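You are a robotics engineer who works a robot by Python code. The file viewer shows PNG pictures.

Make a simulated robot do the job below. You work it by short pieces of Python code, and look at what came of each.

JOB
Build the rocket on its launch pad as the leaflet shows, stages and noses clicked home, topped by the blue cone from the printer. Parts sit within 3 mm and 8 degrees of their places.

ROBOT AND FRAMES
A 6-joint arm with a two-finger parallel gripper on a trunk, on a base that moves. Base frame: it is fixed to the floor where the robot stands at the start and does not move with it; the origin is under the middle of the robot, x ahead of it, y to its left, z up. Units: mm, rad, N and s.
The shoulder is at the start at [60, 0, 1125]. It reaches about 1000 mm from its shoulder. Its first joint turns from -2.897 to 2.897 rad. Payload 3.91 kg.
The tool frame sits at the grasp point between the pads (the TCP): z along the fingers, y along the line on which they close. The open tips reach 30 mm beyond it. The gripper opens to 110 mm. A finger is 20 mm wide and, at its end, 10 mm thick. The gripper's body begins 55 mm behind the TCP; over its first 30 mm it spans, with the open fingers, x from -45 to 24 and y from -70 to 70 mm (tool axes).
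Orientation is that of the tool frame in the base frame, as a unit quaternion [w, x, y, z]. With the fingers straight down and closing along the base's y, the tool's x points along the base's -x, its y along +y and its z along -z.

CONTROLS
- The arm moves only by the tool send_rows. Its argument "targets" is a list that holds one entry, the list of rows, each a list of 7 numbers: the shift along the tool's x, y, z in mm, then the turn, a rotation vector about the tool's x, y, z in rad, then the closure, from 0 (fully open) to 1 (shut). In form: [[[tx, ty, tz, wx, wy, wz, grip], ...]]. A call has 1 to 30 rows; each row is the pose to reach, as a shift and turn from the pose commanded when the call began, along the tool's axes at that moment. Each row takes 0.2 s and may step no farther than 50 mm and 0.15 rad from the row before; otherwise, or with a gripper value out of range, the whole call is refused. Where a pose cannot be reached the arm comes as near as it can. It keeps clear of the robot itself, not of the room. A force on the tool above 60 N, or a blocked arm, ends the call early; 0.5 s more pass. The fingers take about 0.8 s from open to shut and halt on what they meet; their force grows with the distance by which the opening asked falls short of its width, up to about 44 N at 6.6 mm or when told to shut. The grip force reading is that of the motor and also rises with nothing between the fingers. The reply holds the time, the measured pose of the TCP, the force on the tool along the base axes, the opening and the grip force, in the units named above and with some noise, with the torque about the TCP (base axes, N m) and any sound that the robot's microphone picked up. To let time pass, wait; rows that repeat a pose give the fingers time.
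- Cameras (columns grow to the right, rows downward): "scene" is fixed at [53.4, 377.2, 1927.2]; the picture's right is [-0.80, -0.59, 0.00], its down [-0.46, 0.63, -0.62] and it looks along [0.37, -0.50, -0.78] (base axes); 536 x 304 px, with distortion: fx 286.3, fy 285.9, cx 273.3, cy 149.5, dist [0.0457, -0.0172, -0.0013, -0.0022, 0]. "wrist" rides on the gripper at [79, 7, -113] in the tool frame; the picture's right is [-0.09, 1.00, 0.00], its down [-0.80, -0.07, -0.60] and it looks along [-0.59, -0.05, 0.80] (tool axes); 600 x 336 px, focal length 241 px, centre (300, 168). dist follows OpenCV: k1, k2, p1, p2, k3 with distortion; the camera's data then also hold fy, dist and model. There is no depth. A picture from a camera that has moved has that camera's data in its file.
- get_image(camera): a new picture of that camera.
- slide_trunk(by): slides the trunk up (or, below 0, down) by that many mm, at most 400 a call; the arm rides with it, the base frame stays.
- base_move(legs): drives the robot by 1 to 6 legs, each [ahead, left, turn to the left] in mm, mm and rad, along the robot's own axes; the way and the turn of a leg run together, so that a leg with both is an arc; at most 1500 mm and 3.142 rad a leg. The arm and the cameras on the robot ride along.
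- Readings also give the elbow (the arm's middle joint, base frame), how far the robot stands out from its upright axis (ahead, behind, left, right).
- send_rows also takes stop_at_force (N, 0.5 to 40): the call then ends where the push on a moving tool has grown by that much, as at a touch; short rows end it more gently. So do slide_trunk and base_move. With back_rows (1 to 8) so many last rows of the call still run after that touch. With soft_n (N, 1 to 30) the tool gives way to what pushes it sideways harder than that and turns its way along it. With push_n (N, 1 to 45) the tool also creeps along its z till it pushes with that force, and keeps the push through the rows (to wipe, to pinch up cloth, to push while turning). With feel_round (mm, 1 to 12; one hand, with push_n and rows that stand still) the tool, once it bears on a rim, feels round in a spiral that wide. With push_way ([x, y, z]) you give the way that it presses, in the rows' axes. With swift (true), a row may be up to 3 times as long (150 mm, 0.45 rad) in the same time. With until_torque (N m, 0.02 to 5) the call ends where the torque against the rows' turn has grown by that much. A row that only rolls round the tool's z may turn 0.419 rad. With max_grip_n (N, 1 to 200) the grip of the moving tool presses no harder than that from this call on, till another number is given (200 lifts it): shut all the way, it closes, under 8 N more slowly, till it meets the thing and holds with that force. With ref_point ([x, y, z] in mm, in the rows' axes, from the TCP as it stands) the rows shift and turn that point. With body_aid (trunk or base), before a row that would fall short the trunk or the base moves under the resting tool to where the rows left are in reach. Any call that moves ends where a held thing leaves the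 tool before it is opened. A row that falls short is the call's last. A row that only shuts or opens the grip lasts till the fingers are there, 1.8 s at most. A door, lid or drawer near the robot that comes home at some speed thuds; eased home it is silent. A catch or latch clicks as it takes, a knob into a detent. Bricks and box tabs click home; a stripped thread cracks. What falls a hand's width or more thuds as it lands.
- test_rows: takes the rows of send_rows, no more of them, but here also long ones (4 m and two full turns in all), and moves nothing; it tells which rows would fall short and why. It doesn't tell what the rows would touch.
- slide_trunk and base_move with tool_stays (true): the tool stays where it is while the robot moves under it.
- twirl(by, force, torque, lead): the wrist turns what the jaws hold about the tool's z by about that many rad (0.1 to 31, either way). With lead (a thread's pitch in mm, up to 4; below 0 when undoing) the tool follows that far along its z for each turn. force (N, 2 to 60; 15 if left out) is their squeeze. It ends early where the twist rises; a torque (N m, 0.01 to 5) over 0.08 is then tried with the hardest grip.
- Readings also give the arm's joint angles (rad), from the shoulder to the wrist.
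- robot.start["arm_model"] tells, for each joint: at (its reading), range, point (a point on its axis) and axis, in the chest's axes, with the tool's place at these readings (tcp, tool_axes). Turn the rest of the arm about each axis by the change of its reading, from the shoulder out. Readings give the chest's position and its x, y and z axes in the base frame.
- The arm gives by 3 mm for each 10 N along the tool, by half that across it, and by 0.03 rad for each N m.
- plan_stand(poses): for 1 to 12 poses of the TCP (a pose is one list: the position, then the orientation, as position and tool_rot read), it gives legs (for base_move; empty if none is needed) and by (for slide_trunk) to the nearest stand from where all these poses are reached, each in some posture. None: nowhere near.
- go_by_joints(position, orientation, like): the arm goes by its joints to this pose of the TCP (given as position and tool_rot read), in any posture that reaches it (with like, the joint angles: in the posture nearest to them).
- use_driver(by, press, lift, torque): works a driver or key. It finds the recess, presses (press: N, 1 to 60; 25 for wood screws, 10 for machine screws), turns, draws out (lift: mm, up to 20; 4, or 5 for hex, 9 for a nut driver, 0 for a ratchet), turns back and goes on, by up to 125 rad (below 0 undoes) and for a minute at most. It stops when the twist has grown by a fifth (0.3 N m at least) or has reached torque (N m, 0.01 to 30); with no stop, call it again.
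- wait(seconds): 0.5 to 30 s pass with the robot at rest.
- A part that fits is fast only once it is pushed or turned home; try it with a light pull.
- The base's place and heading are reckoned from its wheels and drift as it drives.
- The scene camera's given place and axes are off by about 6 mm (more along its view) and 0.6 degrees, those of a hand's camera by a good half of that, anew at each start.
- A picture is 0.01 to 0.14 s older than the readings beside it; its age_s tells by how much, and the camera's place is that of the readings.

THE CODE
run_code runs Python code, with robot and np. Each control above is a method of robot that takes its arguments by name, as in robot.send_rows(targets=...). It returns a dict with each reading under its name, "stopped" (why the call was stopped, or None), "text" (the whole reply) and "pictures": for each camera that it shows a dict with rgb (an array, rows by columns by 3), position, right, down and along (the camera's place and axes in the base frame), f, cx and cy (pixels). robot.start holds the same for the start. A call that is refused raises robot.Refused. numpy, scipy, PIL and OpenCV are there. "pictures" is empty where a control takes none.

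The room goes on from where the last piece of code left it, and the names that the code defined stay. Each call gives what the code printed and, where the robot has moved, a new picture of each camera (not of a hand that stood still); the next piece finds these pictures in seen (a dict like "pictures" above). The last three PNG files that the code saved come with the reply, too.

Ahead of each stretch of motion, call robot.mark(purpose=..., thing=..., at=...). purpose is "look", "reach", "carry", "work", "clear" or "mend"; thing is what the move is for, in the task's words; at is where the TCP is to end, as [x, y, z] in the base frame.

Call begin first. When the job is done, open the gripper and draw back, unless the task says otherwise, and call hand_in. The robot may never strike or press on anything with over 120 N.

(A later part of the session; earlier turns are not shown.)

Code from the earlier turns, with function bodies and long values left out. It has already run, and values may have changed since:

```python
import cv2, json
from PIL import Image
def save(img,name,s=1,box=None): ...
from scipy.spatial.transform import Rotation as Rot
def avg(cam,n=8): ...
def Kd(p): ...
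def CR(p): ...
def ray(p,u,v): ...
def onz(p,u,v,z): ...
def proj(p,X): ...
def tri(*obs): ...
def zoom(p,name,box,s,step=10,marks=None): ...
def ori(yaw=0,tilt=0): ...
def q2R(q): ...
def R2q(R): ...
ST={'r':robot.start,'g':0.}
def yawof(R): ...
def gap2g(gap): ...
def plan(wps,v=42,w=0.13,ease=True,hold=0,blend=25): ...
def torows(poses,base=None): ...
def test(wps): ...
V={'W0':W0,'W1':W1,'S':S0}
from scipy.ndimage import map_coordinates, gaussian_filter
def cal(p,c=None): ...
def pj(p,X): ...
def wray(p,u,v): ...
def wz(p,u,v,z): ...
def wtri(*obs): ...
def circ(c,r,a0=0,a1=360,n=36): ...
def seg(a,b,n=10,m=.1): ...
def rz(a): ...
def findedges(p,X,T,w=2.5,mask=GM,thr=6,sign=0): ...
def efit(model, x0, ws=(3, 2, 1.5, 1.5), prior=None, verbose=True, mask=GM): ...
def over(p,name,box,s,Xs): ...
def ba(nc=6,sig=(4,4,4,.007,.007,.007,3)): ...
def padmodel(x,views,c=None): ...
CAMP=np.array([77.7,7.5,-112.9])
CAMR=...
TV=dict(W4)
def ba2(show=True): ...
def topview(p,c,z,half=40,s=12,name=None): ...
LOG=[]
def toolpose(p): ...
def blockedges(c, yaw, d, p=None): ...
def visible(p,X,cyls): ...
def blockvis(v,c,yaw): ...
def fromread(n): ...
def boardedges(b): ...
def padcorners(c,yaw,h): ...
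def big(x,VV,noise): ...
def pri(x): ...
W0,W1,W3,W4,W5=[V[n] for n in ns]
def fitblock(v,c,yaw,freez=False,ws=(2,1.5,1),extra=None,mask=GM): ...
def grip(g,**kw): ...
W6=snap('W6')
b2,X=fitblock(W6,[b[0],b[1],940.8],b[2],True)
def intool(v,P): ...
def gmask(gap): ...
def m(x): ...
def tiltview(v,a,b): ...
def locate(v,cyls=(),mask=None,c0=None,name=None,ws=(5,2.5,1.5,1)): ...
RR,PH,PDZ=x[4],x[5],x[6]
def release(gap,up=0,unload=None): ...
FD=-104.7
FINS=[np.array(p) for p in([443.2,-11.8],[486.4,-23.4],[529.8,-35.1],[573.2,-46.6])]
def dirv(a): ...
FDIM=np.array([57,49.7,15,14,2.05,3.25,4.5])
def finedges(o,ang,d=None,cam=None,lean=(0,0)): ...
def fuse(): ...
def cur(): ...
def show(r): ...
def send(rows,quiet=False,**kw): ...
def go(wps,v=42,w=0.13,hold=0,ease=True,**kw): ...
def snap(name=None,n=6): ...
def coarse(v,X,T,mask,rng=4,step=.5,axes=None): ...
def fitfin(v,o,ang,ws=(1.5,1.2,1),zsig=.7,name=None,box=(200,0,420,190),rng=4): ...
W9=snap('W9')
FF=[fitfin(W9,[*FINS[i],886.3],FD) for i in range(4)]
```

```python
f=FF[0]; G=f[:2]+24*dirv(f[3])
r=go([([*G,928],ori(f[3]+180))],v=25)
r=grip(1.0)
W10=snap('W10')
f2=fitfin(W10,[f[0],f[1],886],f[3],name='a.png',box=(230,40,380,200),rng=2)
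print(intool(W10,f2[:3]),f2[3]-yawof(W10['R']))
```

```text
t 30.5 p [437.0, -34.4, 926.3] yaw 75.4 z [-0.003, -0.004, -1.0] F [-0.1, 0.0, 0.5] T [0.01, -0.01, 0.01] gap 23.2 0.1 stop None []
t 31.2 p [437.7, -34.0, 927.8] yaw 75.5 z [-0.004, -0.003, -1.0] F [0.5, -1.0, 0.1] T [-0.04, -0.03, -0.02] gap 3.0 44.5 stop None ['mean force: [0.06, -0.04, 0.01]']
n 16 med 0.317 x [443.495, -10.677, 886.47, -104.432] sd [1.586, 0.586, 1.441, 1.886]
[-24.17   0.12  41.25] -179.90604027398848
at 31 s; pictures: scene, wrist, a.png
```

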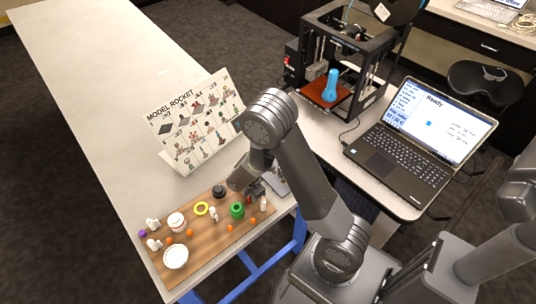

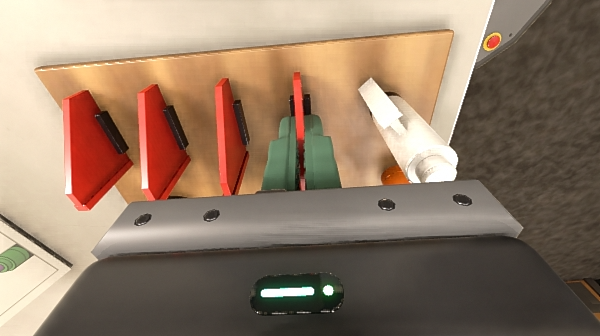

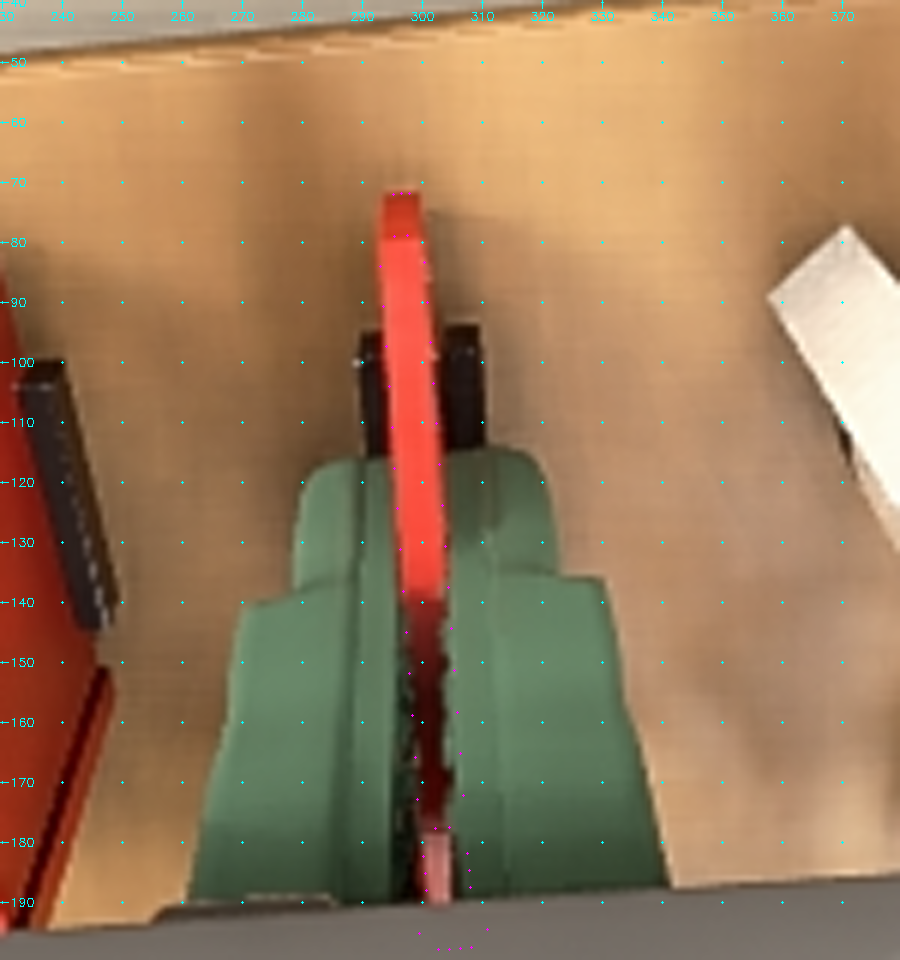

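```python
N=[fitfin(W10,FF[i][:3],FF[i][3],rng=2.5) for i in(1,2,3)]
zb=np.mean([n[2] for n in N]); d=np.mean([N[i][:3]-FF[i+1][:3] for i in range(3)],0); print(zb,d)
print('by neighbours',intool(W10,[*(FF[0][:2]+d[:2]),zb]))
def tz(u,v,z):
    o,r=wray(cal(TV),u,v); return o+r*(z-o[2])/r[2]
zt=W10['tcp'][2]-zb
print('tip',tz(296.5,71.5,zt)-[57,0,0],'tiptop',tz(296.5,79.3,zt-14)-[57,0,0],'knee',tz(302,177.7,zt-49.7)-[15,0,0])
```

```text
n 56 med 0.107 x [486.293, -22.104, 886.276, -104.276] sd [0.067, 0.062, 0.137, 0.056]
n 52 med 0.224 x [529.839, -33.375, 886.015, -103.954] sd [0.257, 0.13, 0.332, 0.191]
n 55 med 0.142 x [573.695, -44.686, 885.308, -103.114] sd [0.184, 0.063, 0.139, 0.11]
885.8664004470198 [ 1.14 -0.02 -0.33]
by neighbours [-24.69   0.23  41.86]
tip [-24.11   0.08  41.96] tiptop [-24.55   0.14  27.96] knee [-24.55  -0.49  -7.74]
at 31 s; pictures: none, as the robot has not moved
```

```python
HF=np.array([-24.4,0,41.9])
def rectview(p,c,z,yaw,half=30,s=20,name=None,step=5):
    q=cal(p); g=(np.arange(int(2*half*s))+.5)/s-half
    L=np.stack(np.broadcast_arrays(-g[:,None],-g[None,:],0),-1).reshape(-1,3)@rz(yaw).T+[c[0],c[1],z]
    uv=pj(q,L).reshape(len(g),len(g),2).astype(np.float32)
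    im=cv2.remap(p['rgb'],uv[...,0],uv[...,1],cv2.INTER_CUBIC)
    for k in range(-(half//step)*step,half+1,step):
        for l in range(-(half//step)*step,half+1,step): cv2.circle(im,(int((k+half)*s),int((l+half)*s)),3 if k==l==0 else 1,(0,255,255),-1)
    if name: Image.fromarray(im).save(name)
    return im
rectview(W6,b2,b2[3],b2[2],30,20,'b.png')
PAD=np.array([413.8,-212.8,891.8]); PY=-14.55
def slotpose(c,phi,HF,Rt,rin=18.7):
    return np.r_[np.array(c[:2])+rin*dirv(phi),0]-Rt.apply(HF)*[1,1,0]
phi=PY-90; Rt=ori(phi+180); T=slotpose(PAD,phi,HF,Rt); print(T)
p0,Rc=cur()
robot.mark(purpose='carry',thing='first red fin',at=[T[0],T[1],936])
r=go([(p0+[0,0,30],),([p0[0]-2,p0[1]-30,1010],),([T[0]+2,T[1]+20,1022],Rt),([T[0],T[1],1000],Rt)])
W11=snap('W11')
zoom(W11,'a.png',(200,0,420,190),6)
```

```text
[ 402.97 -254.52    0.  ]
t 34.0 p [400.9, -254.7, 998.0] yaw 75.5 z [-0.003, 0.003, -1.0] F [0.2, -0.3, 0.3] T [-0.01, -0.03, -0.01] gap 3.0 44.5 stop None []
at 34 s; pictures: scene, wrist, b.png, a.png
```

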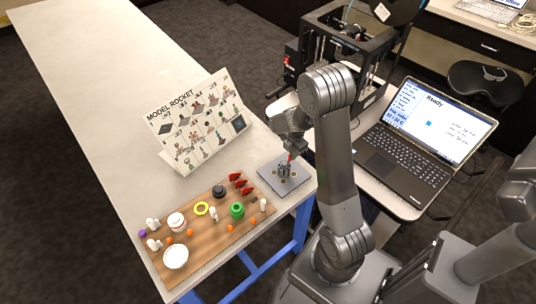

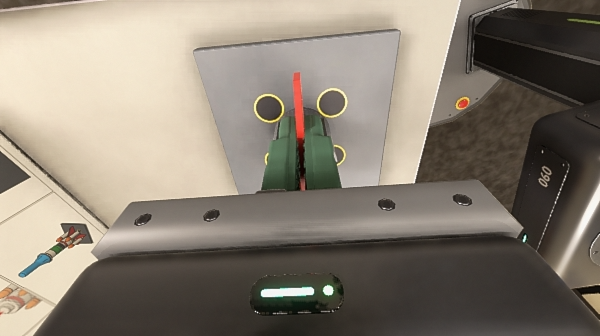

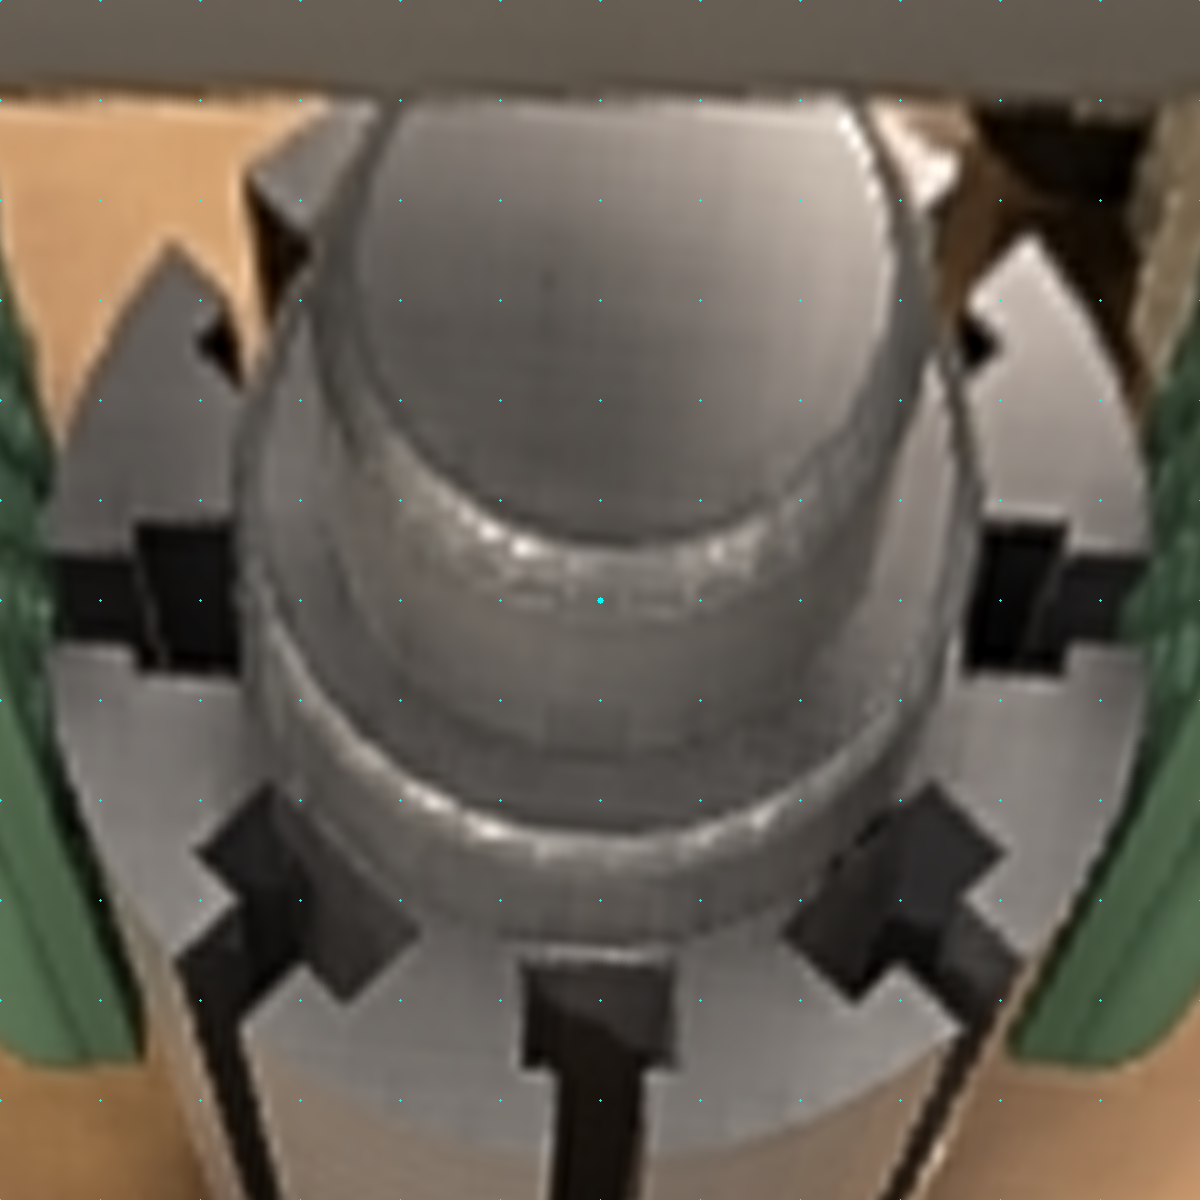

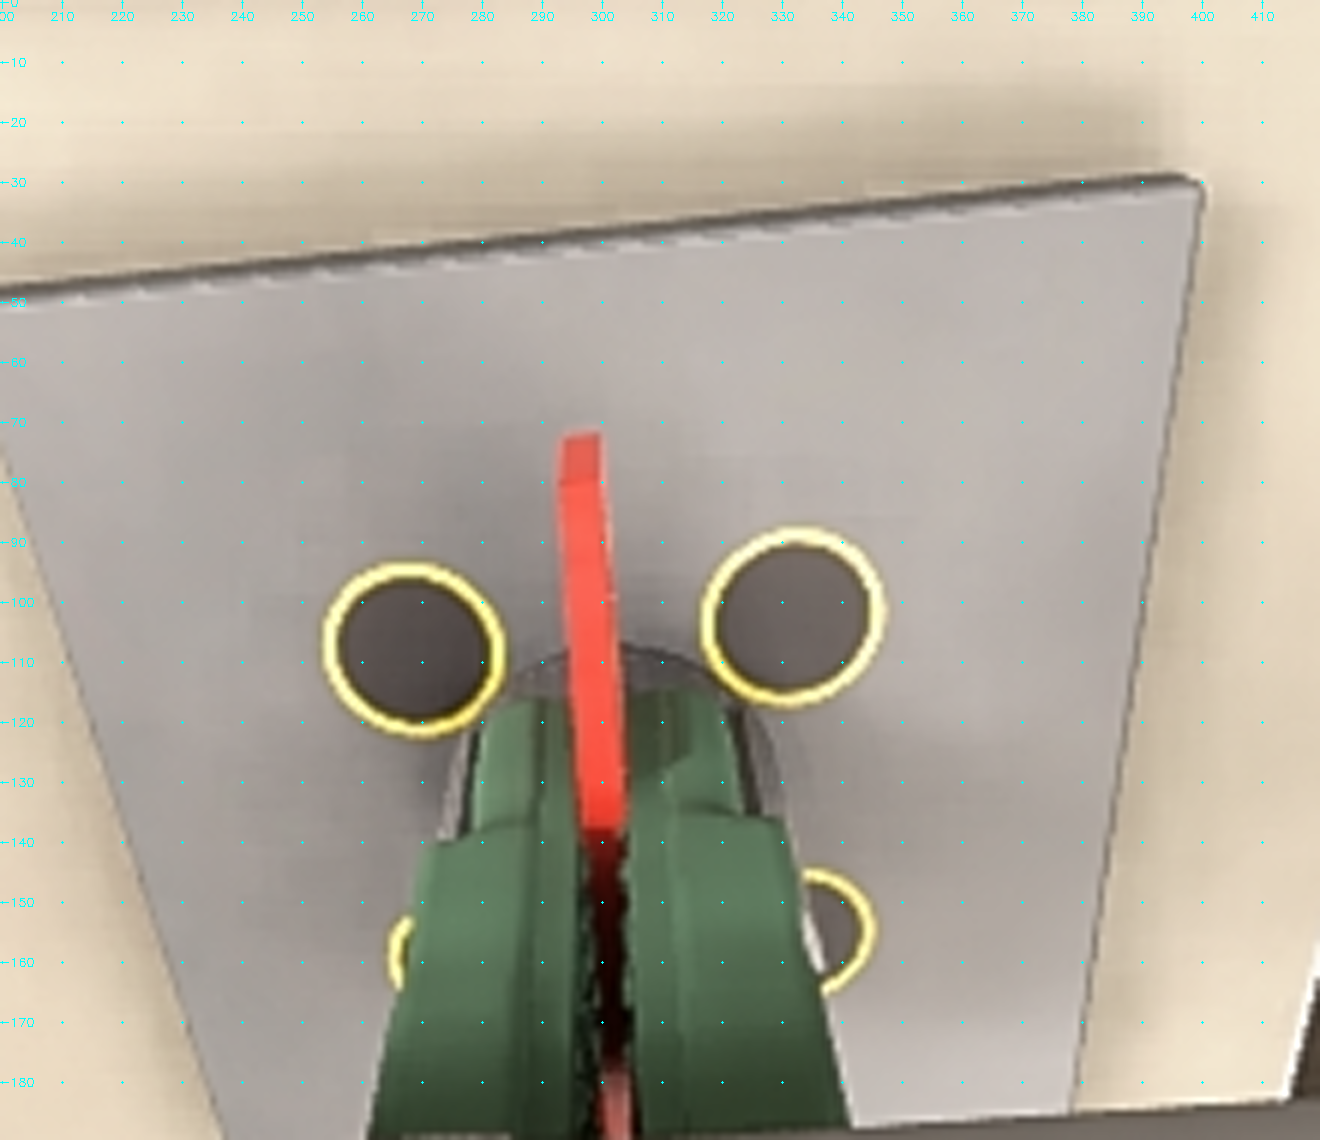

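```python
def locate(v,cyls=(),mask=None,c0=None,name=None,ws=(2,1.5,1),box=(100,0,500,200)):
    c0=PAD if c0 is None else c0
    mask=gmask(v['gap']) if mask is None else mask
    def geo(x):
        c=np.array(x[:3]); L=[circ(c+rz(x[3])@[sx*29.7,sy*29.7,0],RR,n=36) for sx,sy in((1,1),(1,-1),(-1,1),(-1,-1))]
        k=padcorners(c-[0,0,PDZ],x[3],PH); L+=[seg(k[i],k[(i+1)%4],24,.03) for i in range(4)]
        return L
    L=geo([*c0,PY]); oks=[visible(cal(v),X,cyls) for X,T in L]
    o=rz(-PY)@(v['position']-c0)
    for i,out in zip(range(4,8),(-o[0],o[1],o[0],-o[1])):
        if out>PH-3: oks[i][:]=False
    d=coarse(v,np.concatenate([X[ok] for (X,T),ok in zip(L,oks)]),np.concatenate([T[ok] for (X,T),ok in zip(L,oks)]),mask,4,.5)
    def m(x):
        p=cal(tiltview(v,x[4]/1000,x[5]/1000)); return [(p,X[ok],T[ok],s) for (X,T),ok,s in zip(geo(x),oks,[SG]*4+[0]*4) if ok.any()]
    x=efit(m,[*(c0+d),PY,0,0],ws=ws,mask=mask,prior=lambda x:x[4:6]/1.5*.5)
    if name: zoom(v,name,box,3,marks=np.concatenate([pj(q[0],q[1]) for q in m(x)]))
    return x
X,T_=circ(PAD+rz(PY)@[-29.7,-29.7,0],RR); uv=pj(cal(W11),X); t=pj(cal(W11),X+T_*.1)-uv; n_=np.c_[t[:,1],-t[:,0]]
SG=int(np.sign(((uv-uv.mean(0))*n_).sum())); print(SG)
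BC=lambda:[(PAD[0],PAD[1],30,892,948)]
x=locate(W11,BC(),name='a.png')
def aim(v,x,k,HF,z,rin=18.4,inside=False):
    Mt=Rot.from_rotvec([x[4]/1000,x[5]/1000,0]); c=v['tcp']+Mt.inv().apply(x[:3]-v['tcp'])
    phi=x[3]+k*90; Rt=ori(phi+(0 if inside else 180)); T=slotpose(x[:3]+BOFF,phi,HF,Rt,rin); T[2]=z+x[2]-PAD[2]
    print('shift',(T-v['tcp']).round(2),'in tool',v['R'].inv().apply(T-v['tcp']).round(2)); return T,Rt
BOFF=np.array([.1,-.3,0])
T,Rt=aim(W11,x,-1,HF,992.5)
r=go([(T,Rt)],v=3,ease=False,hold=1)
W12=snap('W12'); x=locate(W12,BC(),name='a.png'); T,Rt=aim(W12,x,-1,HF,992.5)
```

```text
-1
n 113 med 0.104 x [413.452, -211.459, 892.038, -14.524, -0.133, 0.256] sd [0.062, 0.062, 0.07, 0.032, 0.458, 0.461]
shift [ 1.96  1.53 -5.27] in tool [-1.96 -1.53  5.26]
t 34.8 p [402.6, -253.0, 992.2] yaw 75.4 z [-0.004, 0.001, -1.0] F [-0.4, -0.6, 0.9] T [-0.03, 0.04, 0.01] gap 3.0 44.3 stop None []
n 114 med 0.097 x [412.604, -211.988, 891.102, -14.579, -0.288, 0.32] sd [0.056, 0.056, 0.061, 0.03, 0.45, 0.436]
shift [-0.65 -0.74 -0.4 ] in tool [0.88 0.44 0.4 ]
at 35 s; pictures: scene, wrist, a.png
```

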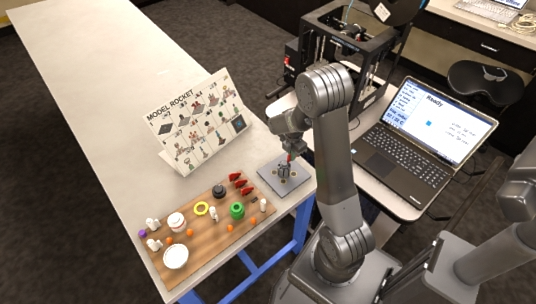

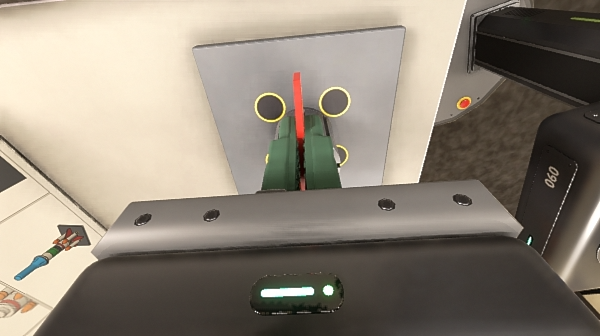

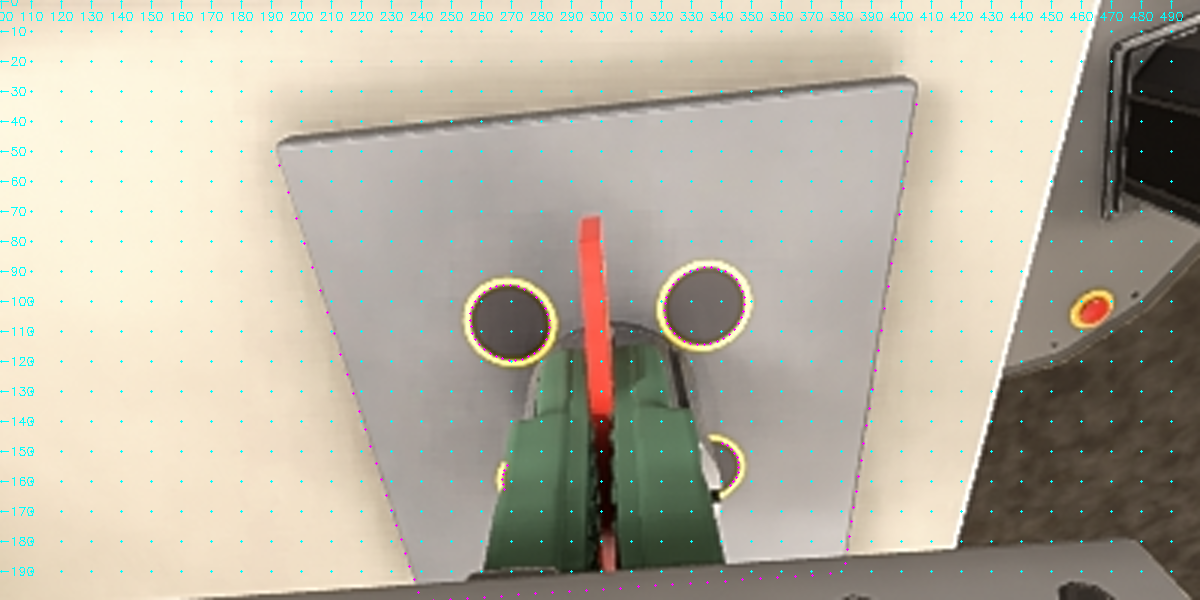

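```python
ST['Rc']=Rot.concatenate([ST['R'],ori(75.45)]).mean(weights=[.4,.6])
def send(rows,quiet=False,**kw):
    r=robot.send_rows(targets=[rows],**kw); ST['r']=r; ST['g']=rows[-1][6]; fuse()
    pred=ST['Rc']*Rot.from_rotvec(rows[-1][3:6]); e=(pred.inv()*ST['R']).as_rotvec()
    free=np.linalg.norm(r['force'])<3
    ST['Rc']=ST['R'] if np.linalg.norm(e)>.03 else pred*Rot.from_rotvec(e*(.25 if free else 0))
    if not quiet: show(r)
    return r
def cur(): return ST['p'].copy(),ST['Rc']
def snap(name=None,n=6):
    p=avg('wrist',n); p0,Rc=ST['p'].copy(),ST['R']; p['position']=p0+Rc.apply(CAMP); p['right'],p['down'],p['along']=(Rc.as_matrix()@CAMR).T; p['tcp']=p0; p['R']=Rc; p['gap']=ST['r']['finger_gap']
    if name: V[name]=p
    return p
def lower(T,depth,first=1.5,fine=4,force=5,step=5,Rt=None,**kw):
    # shift sideways to T within 'first' mm, creep on for 'fine' mm, then down to 'depth' below the present height
    p0,Rc=cur(); Rt=Rc if Rt is None else Rt; zs=[first]+list(np.arange(first+1.5,first+fine+.01,1.5)); 
    n=max(1,int(np.ceil((depth-zs[-1])/step))); zs+=list(np.linspace(zs[-1],depth,n+1)[1:])
    poses=[(np.array([T[0],T[1],p0[2]-z]),Rt,ST['g']) for z in zs]
    return send(torows(poses),stop_at_force=force,**kw)
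r=lower(T,62,first=1,force=6)
W13=snap('W13'); x=locate(W13,BC(),name='a.png'); T,Rt=aim(W13,x,-1,HF,935)
```

```text
t 38.4 p [403.4, -254.2, 938.8] yaw 75.0 z [0.006, 0.002, -1.0] F [-0.8, 0.2, 0.0] T [-0.02, 0.0, 0.04] gap 3.0 44.0 stop stopped in row 15: the force on the tool changed by as much as was asked; the commanded pose now lies on the row's line, as far along as the tool got []
n 74 med 0.12 x [413.634, -212.231, 891.911, -14.516, -0.525, 0.367] sd [0.049, 0.051, 0.05, 0.044, 0.625, 0.533]
shift [-0.42  0.19 -3.74] in tool [-0.07  0.47  3.73]
at 38 s; pictures: scene, wrist, a.png
```

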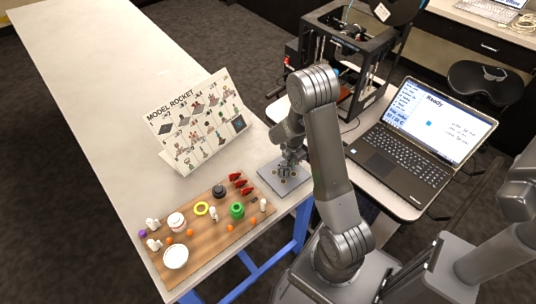

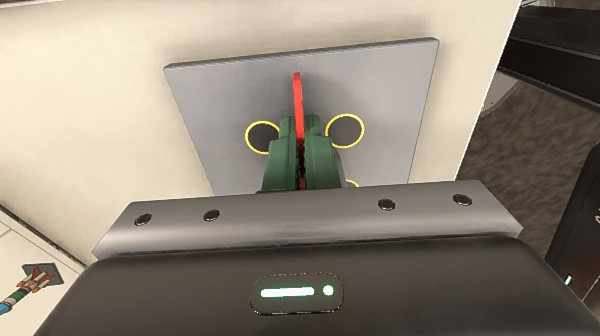

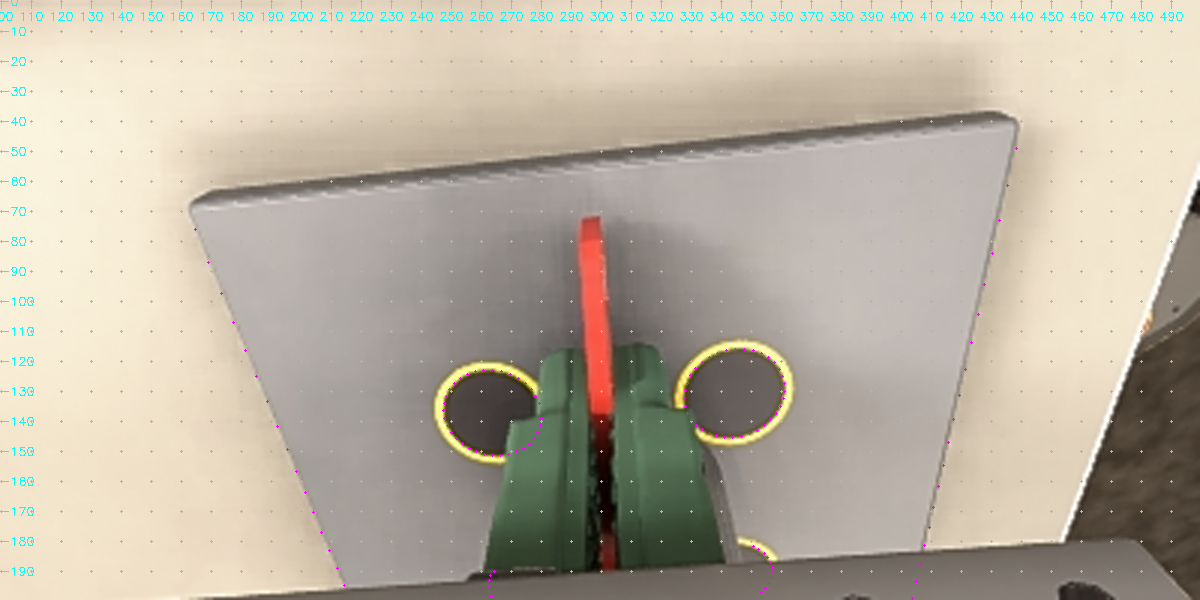

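```python
robot.mark(purpose='clear',thing='first red fin',at=[403,-254,1000])
r=release(22)
p0,Rc=cur(); FINS=[f[:2].copy() for f in FF]; G=FINS[1]+24*dirv(FD)
robot.mark(purpose='reach',thing='second red fin',at=[*G,928])
r=go([([p0[0],p0[1],985],),([p0[0]+8,p0[1]+10,1012],),([G[0]-8,G[1]-30,1008],),([*G,982],ori(FD+180))])
W14=snap('W14')
f=fitfin(W14,[*FINS[1],886.2],FD,name='a.png')
N0={i:fitfin(W14,[*FINS[i],886.2],FD) for i in(2,3)}
S2=avg('scene',6); zoom(S2,'b.png',(245,140,325,205),12,step=0)
```

```text
t 39.1 p [403.8, -254.1, 939.1] yaw 75.0 z [0.005, 0.003, -1.0] F [0.7, 0.4, -0.6] T [-0.03, 0.03, -0.01] gap 22.1 0.1 stop None ['mean force: [-0.15, 0.04, -0.52]']
t 42.0 p [478.8, -44.2, 980.4] yaw 75.5 z [0.002, -0.002, -1.0] F [-0.1, 0.7, 0.3] T [-0.04, -0.01, 0.03] gap 22.1 0.0 stop None []
n 39 med 0.232 x [487.125, -21.078, 885.009, -104.696] sd [0.16, 0.199, 0.517, 0.243]
n 48 med 0.122 x [530.209, -32.788, 885.983, -104.285] sd [0.115, 0.081, 0.289, 0.102]
n 63 med 0.126 x [573.772, -44.218, 885.193, -103.988] sd [0.144, 0.073, 0.227, 0.092]
at 42 s; pictures: scene, wrist, a.png, b.png
```

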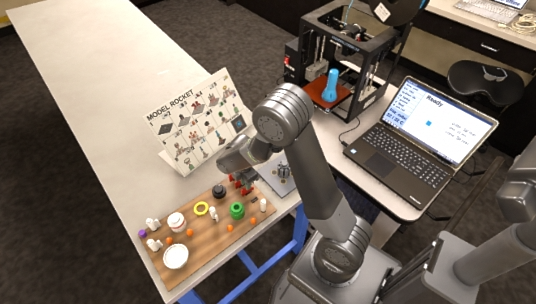

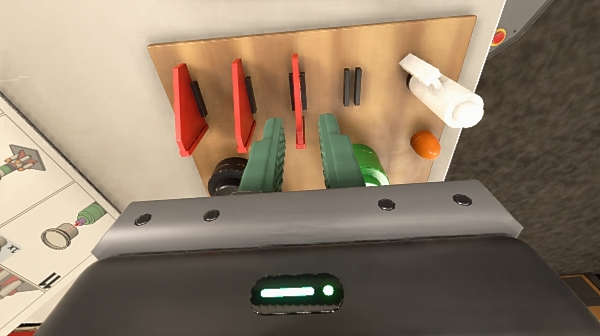

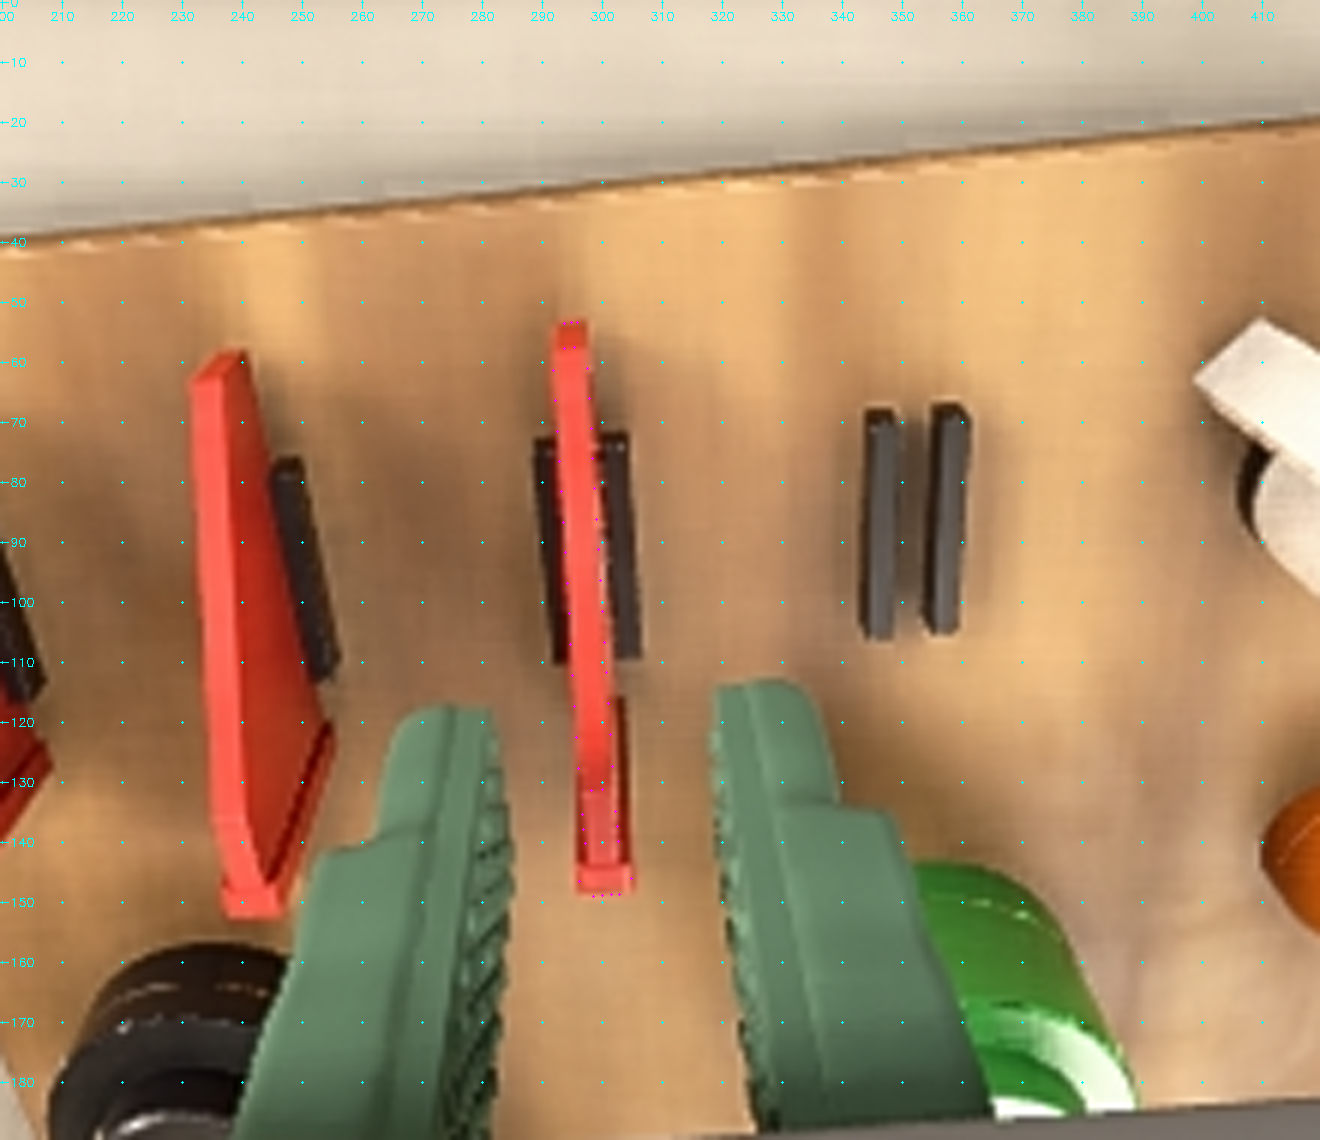

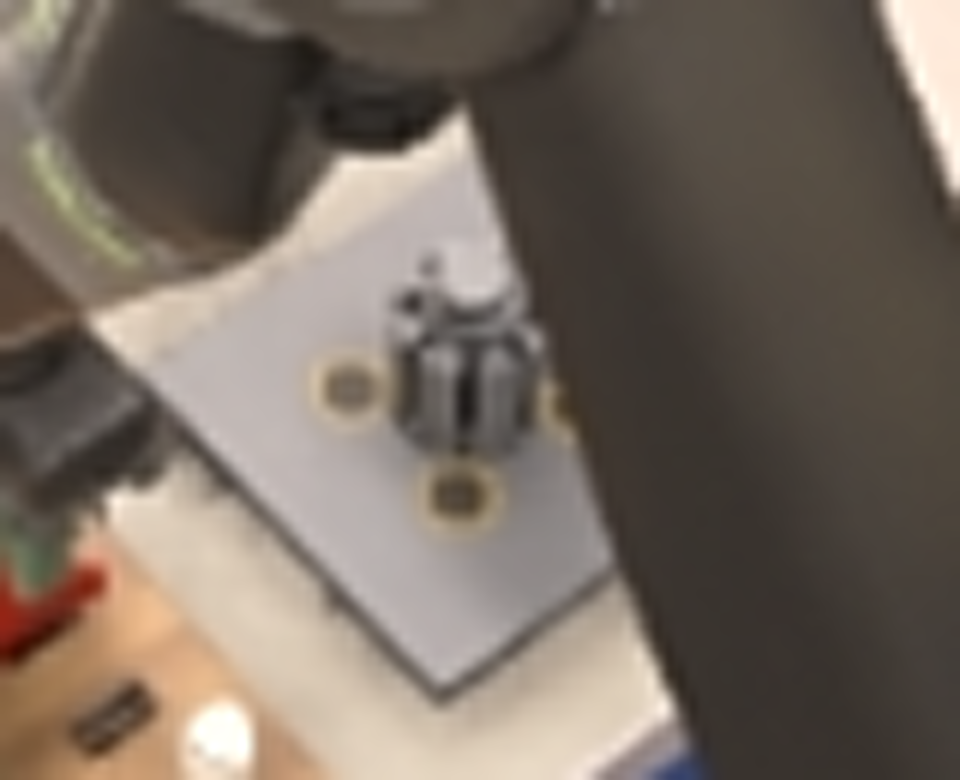

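```python
G=f[:2]+24.3*dirv(f[3])
r=go([([*G,927.5],ori(f[3]+180))],v=25)
r=grip(1.0)
W15=snap('W15')
N=[fitfin(W15,N0[i][:3],N0[i][3],rng=2.5) for i in(2,3)]
zb=np.mean([n[2] for n in N]); zt=W15['tcp'][2]-zb; print(zt)
def rowedge(v,u0,u1,v0,v1):
    pr=v['rgb'][v0:v1+1,u0:u1+1].astype(float).mean(1); g=np.linalg.norm(np.diff(pr,axis=0),axis=1); i=g.argmax(); lo,hi=max(i-1,0),min(i+2,len(g))
    return v0+.5+(g[lo:hi]*np.arange(lo,hi)).sum()/g[lo:hi].sum()
for v in(W10,W15): print(rowedge(v,295,298,66,75),rowedge(v,295,298,76,84),rowedge(v,301,303,172,183))
zoom(W15,'a.png',(230,40,380,200),6)
```

```text
t 43.2 p [479.3, -44.9, 926.0] yaw 75.5 z [0.0, -0.002, -1.0] F [-0.3, 0.2, 1.2] T [0.01, -0.01, 0.01] gap 22.1 0.1 stop None []
t 44.0 p [480.7, -45.4, 927.0] yaw 75.0 z [0.001, -0.002, -1.0] F [0.1, -0.2, 0.0] T [0.01, 0.0, 0.0] gap 3.1 43.8 stop None ['mean force: [-0.11, -0.05, 0.34]']
n 55 med 0.132 x [529.967, -33.478, 886.086, -104.315] sd [0.091, 0.077, 0.187, 0.072]
n 48 med 0.111 x [573.9, -44.533, 885.128, -103.587] sd [0.127, 0.065, 0.157, 0.085]
41.389417995107465
71.53522667932666 79.41205418430268 178.4564690258175
72.33507634115429 80.09021871341109 179.58209825710068
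at 44 s; pictures: scene, wrist, a.png
```

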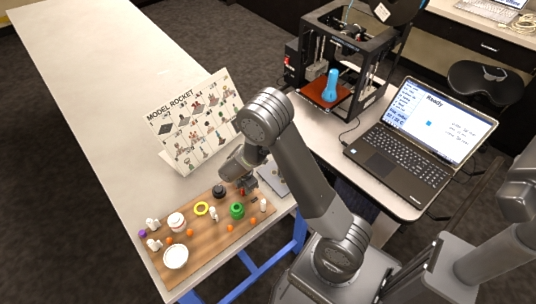

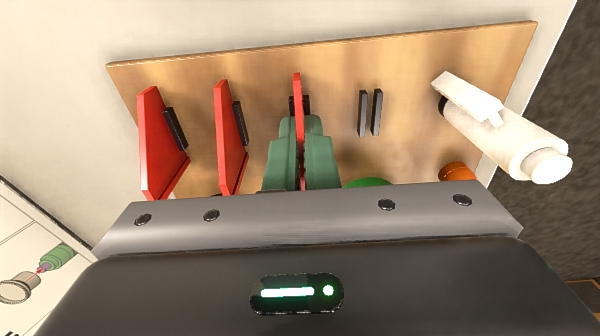

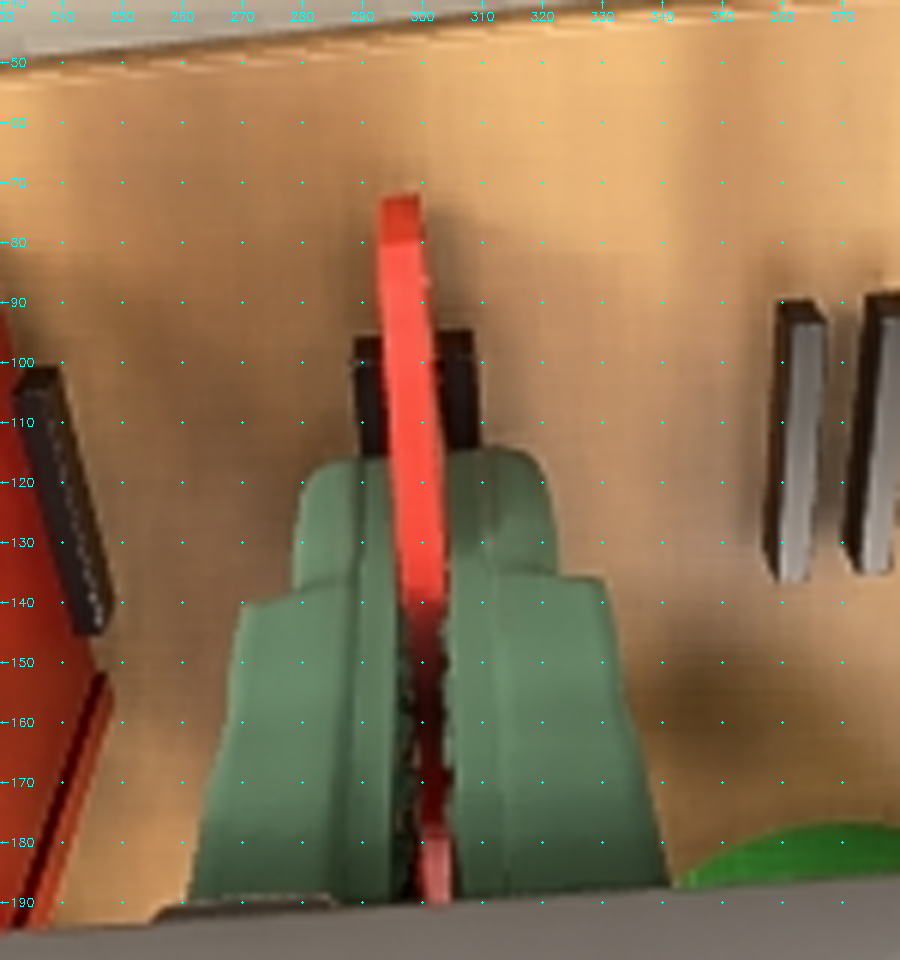

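```python
HF=np.array([-24.75,0,41.5])
PAD=np.array([413.4,-212.1,891.7])
phi=PY+90; Rt=ori(phi+180); T=slotpose(PAD,phi,HF,Rt,18.4); print(T)
p0,Rc=cur()
robot.mark(purpose='carry',thing='second red fin',at=[T[0],T[1],939])
r=go([(p0+[0,0,25],),([p0[0]-3,p0[1]-12,1000],ori(60)),([452,-112,1020],ori(-15)),([T[0]+1,T[1]+5,1016],Rt),([T[0],T[1],999],Rt)],w=.14)
BC=lambda:[(PAD[0],PAD[1],30,892,948)]
W16=snap('W16'); x=locate(W16,BC(),name='a.png'); T,Rt=aim(W16,x,1,HF,992)
```

```text
[ 424.24 -170.33    0.  ]
t 49.8 p [424.9, -168.2, 998.1] yaw -104.5 z [-0.001, 0.003, -1.0] F [-0.8, -0.1, 0.0] T [-0.02, 0.02, 0.02] gap 3.1 43.9 stop None []
n 110 med 0.122 x [413.294, -212.189, 891.112, -14.385, 0.917, -0.189] sd [0.071, 0.102, 0.091, 0.039, 0.849, 0.536]
shift [-0.76 -2.49 -6.67] in tool [-2.62 -0.09  6.66]
at 50 s; pictures: scene, wrist, a.png
```

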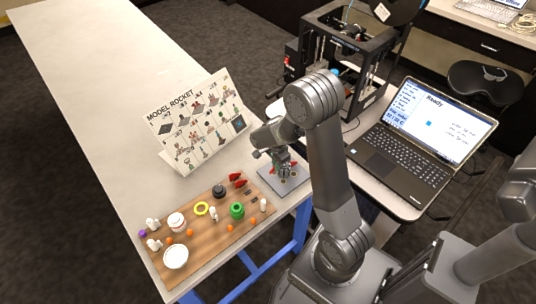

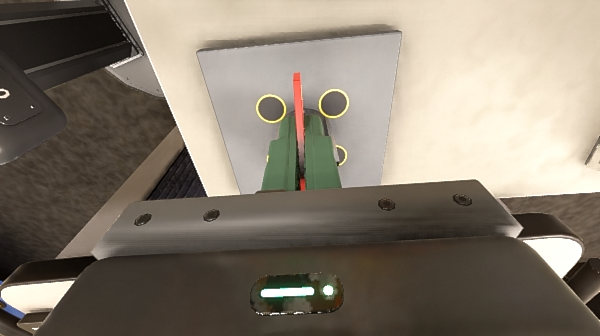

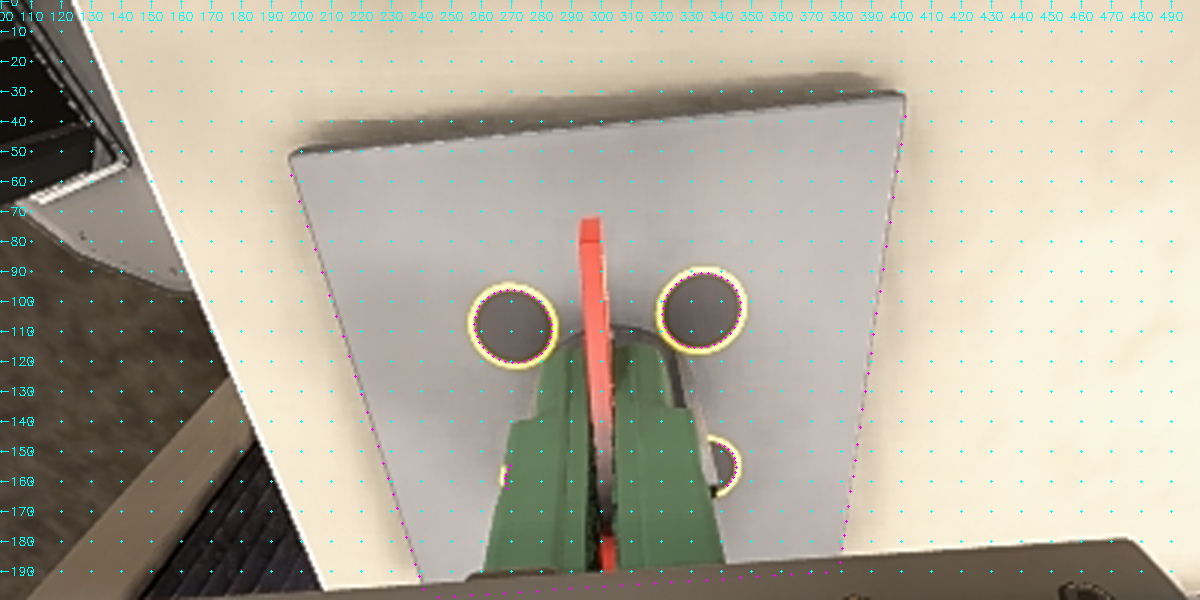

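```python
r=go([(T,)],v=3.5,ease=False)
v=snap(); x=locate(v,BC()); T,Rt=aim(v,x,1,HF,992)
r=lower(T,58,first=1,force=6)
v=snap(); x=locate(v,BC(),name='a.png'); T,Rt=aim(v,x,1,HF,938.5)
```

```text
t 50.8 p [423.6, -171.8, 992.4] yaw -104.5 z [-0.001, 0.002, -1.0] F [0.3, -0.7, -1.3] T [-0.01, -0.01, 0.01] gap 3.1 44.0 stop None []
n 111 med 0.129 x [412.549, -212.966, 891.501, -14.452, 0.511, -0.226] sd [0.073, 0.086, 0.094, 0.043, 0.68, 0.574]
shift [-0.17  0.33 -0.64] in tool [ 0.27 -0.24  0.65]
t 52.2 p [421.8, -171.4, 988.4] yaw -104.6 z [-0.001, 0.004, -1.0] F [0.8, 0.6, -0.4] T [0.07, -0.04, -0.03] gap 3.1 43.9 stop stopped in row 5: the force on the tool changed by as much as was asked; the commanded pose now lies on the row's line, as far along as the tool got []
n 110 med 0.108 x [411.979, -212.349, 891.378, -14.472, 0.266, -0.063] sd [0.058, 0.064, 0.078, 0.037, 0.499, 0.461]
shift [  1.1    0.56 -50.22] in tool [ 0.62  1.04 50.22]
at 52 s; pictures: scene, wrist, a.png
```

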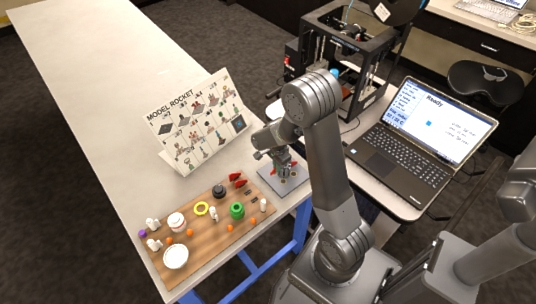

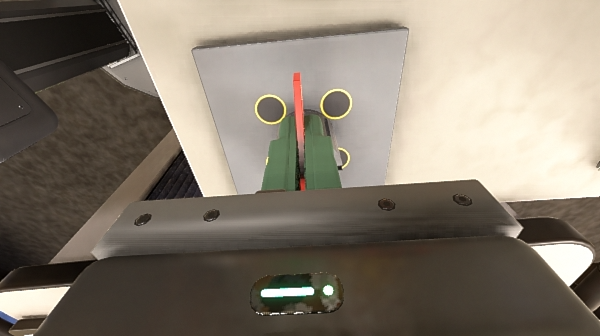

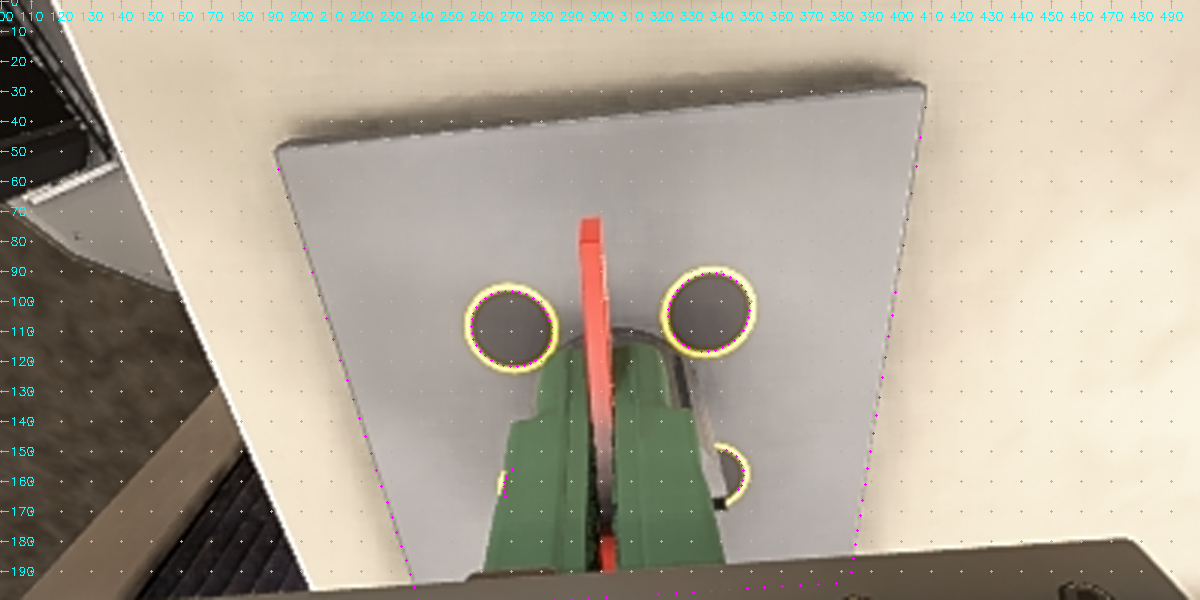

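```python
r=lower(T,54,first=-0.3,force=6)
v=snap(); x=locate(v,BC(),name='a.png'); T,Rt=aim(v,x,1,HF,938.5)
```

```text
t 55.8 p [423.8, -171.8, 938.4] yaw -104.5 z [-0.001, 0.004, -1.0] F [0.6, 0.6, -0.1] T [0.03, -0.01, -0.02] gap 3.1 43.4 stop stopped in row 14: the force on the tool changed by as much as was asked; the commanded pose now lies on the row's line, as far along as the tool got []
n 68 med 0.106 x [412.878, -212.37, 891.97, -14.446, 0.745, -0.395] sd [0.043, 0.047, 0.051, 0.04, 0.641, 0.485]
shift [-0.08  0.89  0.37] in tool [ 0.85 -0.31 -0.37]
at 56 s; pictures: scene, wrist, a.png
```

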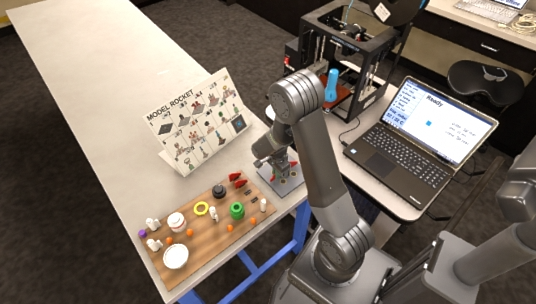

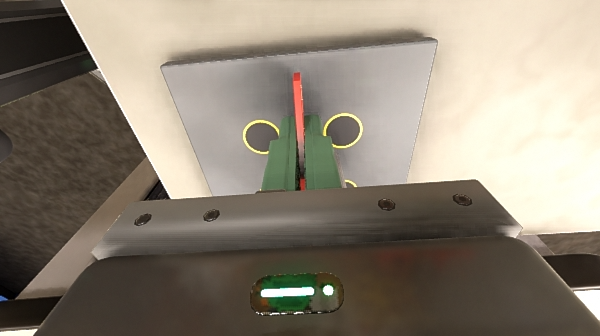

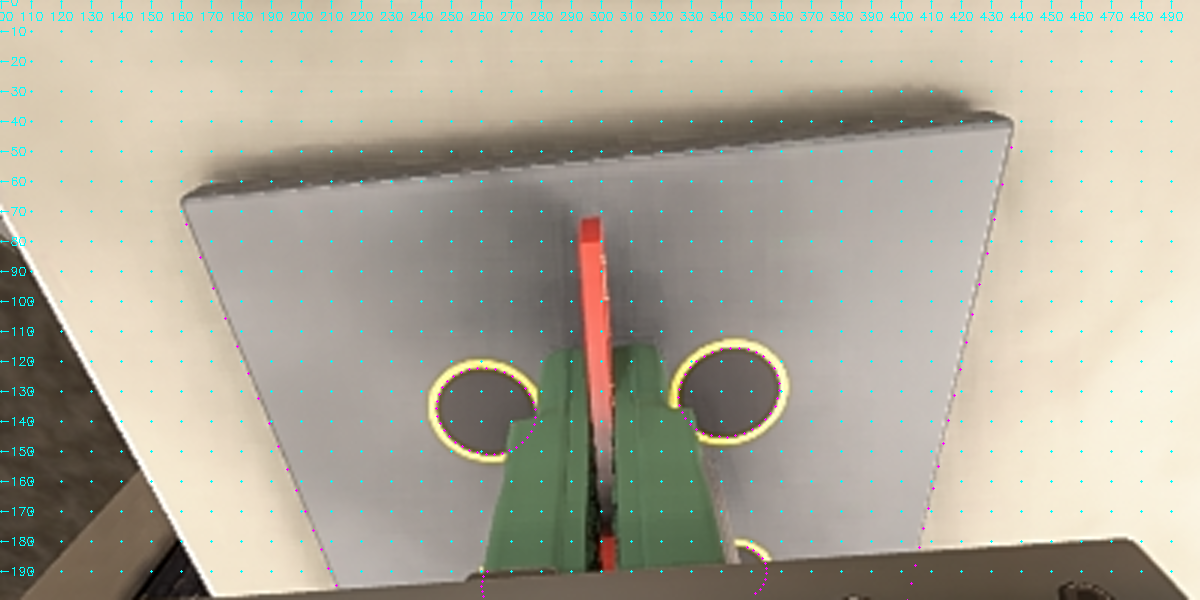

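```python
robot.mark(purpose='clear',thing='second red fin',at=[424,-172,1000])
r=release(22)
p0,Rc=cur(); G=FINS[2]+24*dirv(FD)
robot.mark(purpose='reach',thing='third red fin',at=[*G,928])
r=go([([p0[0],p0[1],985],),([p0[0]+20,p0[1]+25,1003],),([G[0]-10,G[1]-12,1000],),([*G,982],ori(FD))])
W17=snap('W17')
f=fitfin(W17,[*FINS[2],886],FD,name='a.png')
N0={i:fitfin(W17,[*FINS[i],886],FD) for i in(3,)}
```

```text
t 56.6 p [423.8, -171.8, 938.0] yaw -104.5 z [-0.003, 0.004, -1.0] F [0.1, -0.7, 0.6] T [0.03, 0.03, -0.02] gap 22.0 0.0 stop None ['mean force: [-0.08, 0.1, 0.31]']
t 58.3 p [522.7, -56.0, 979.0] yaw -104.5 z [-0.004, 0.002, -1.0] F [-0.3, 0.6, 0.0] T [0.01, -0.03, -0.01] gap 22.0 0.0 stop None []
n 56 med 0.196 x [528.836, -34.32, 886.93, -105.263] sd [0.104, 0.236, 0.685, 0.145]
n 48 med 0.229 x [571.5, -45.703, 885.59, -104.898] sd [0.152, 0.335, 0.909, 0.341]
at 58 s; pictures: scene, wrist, a.png
```

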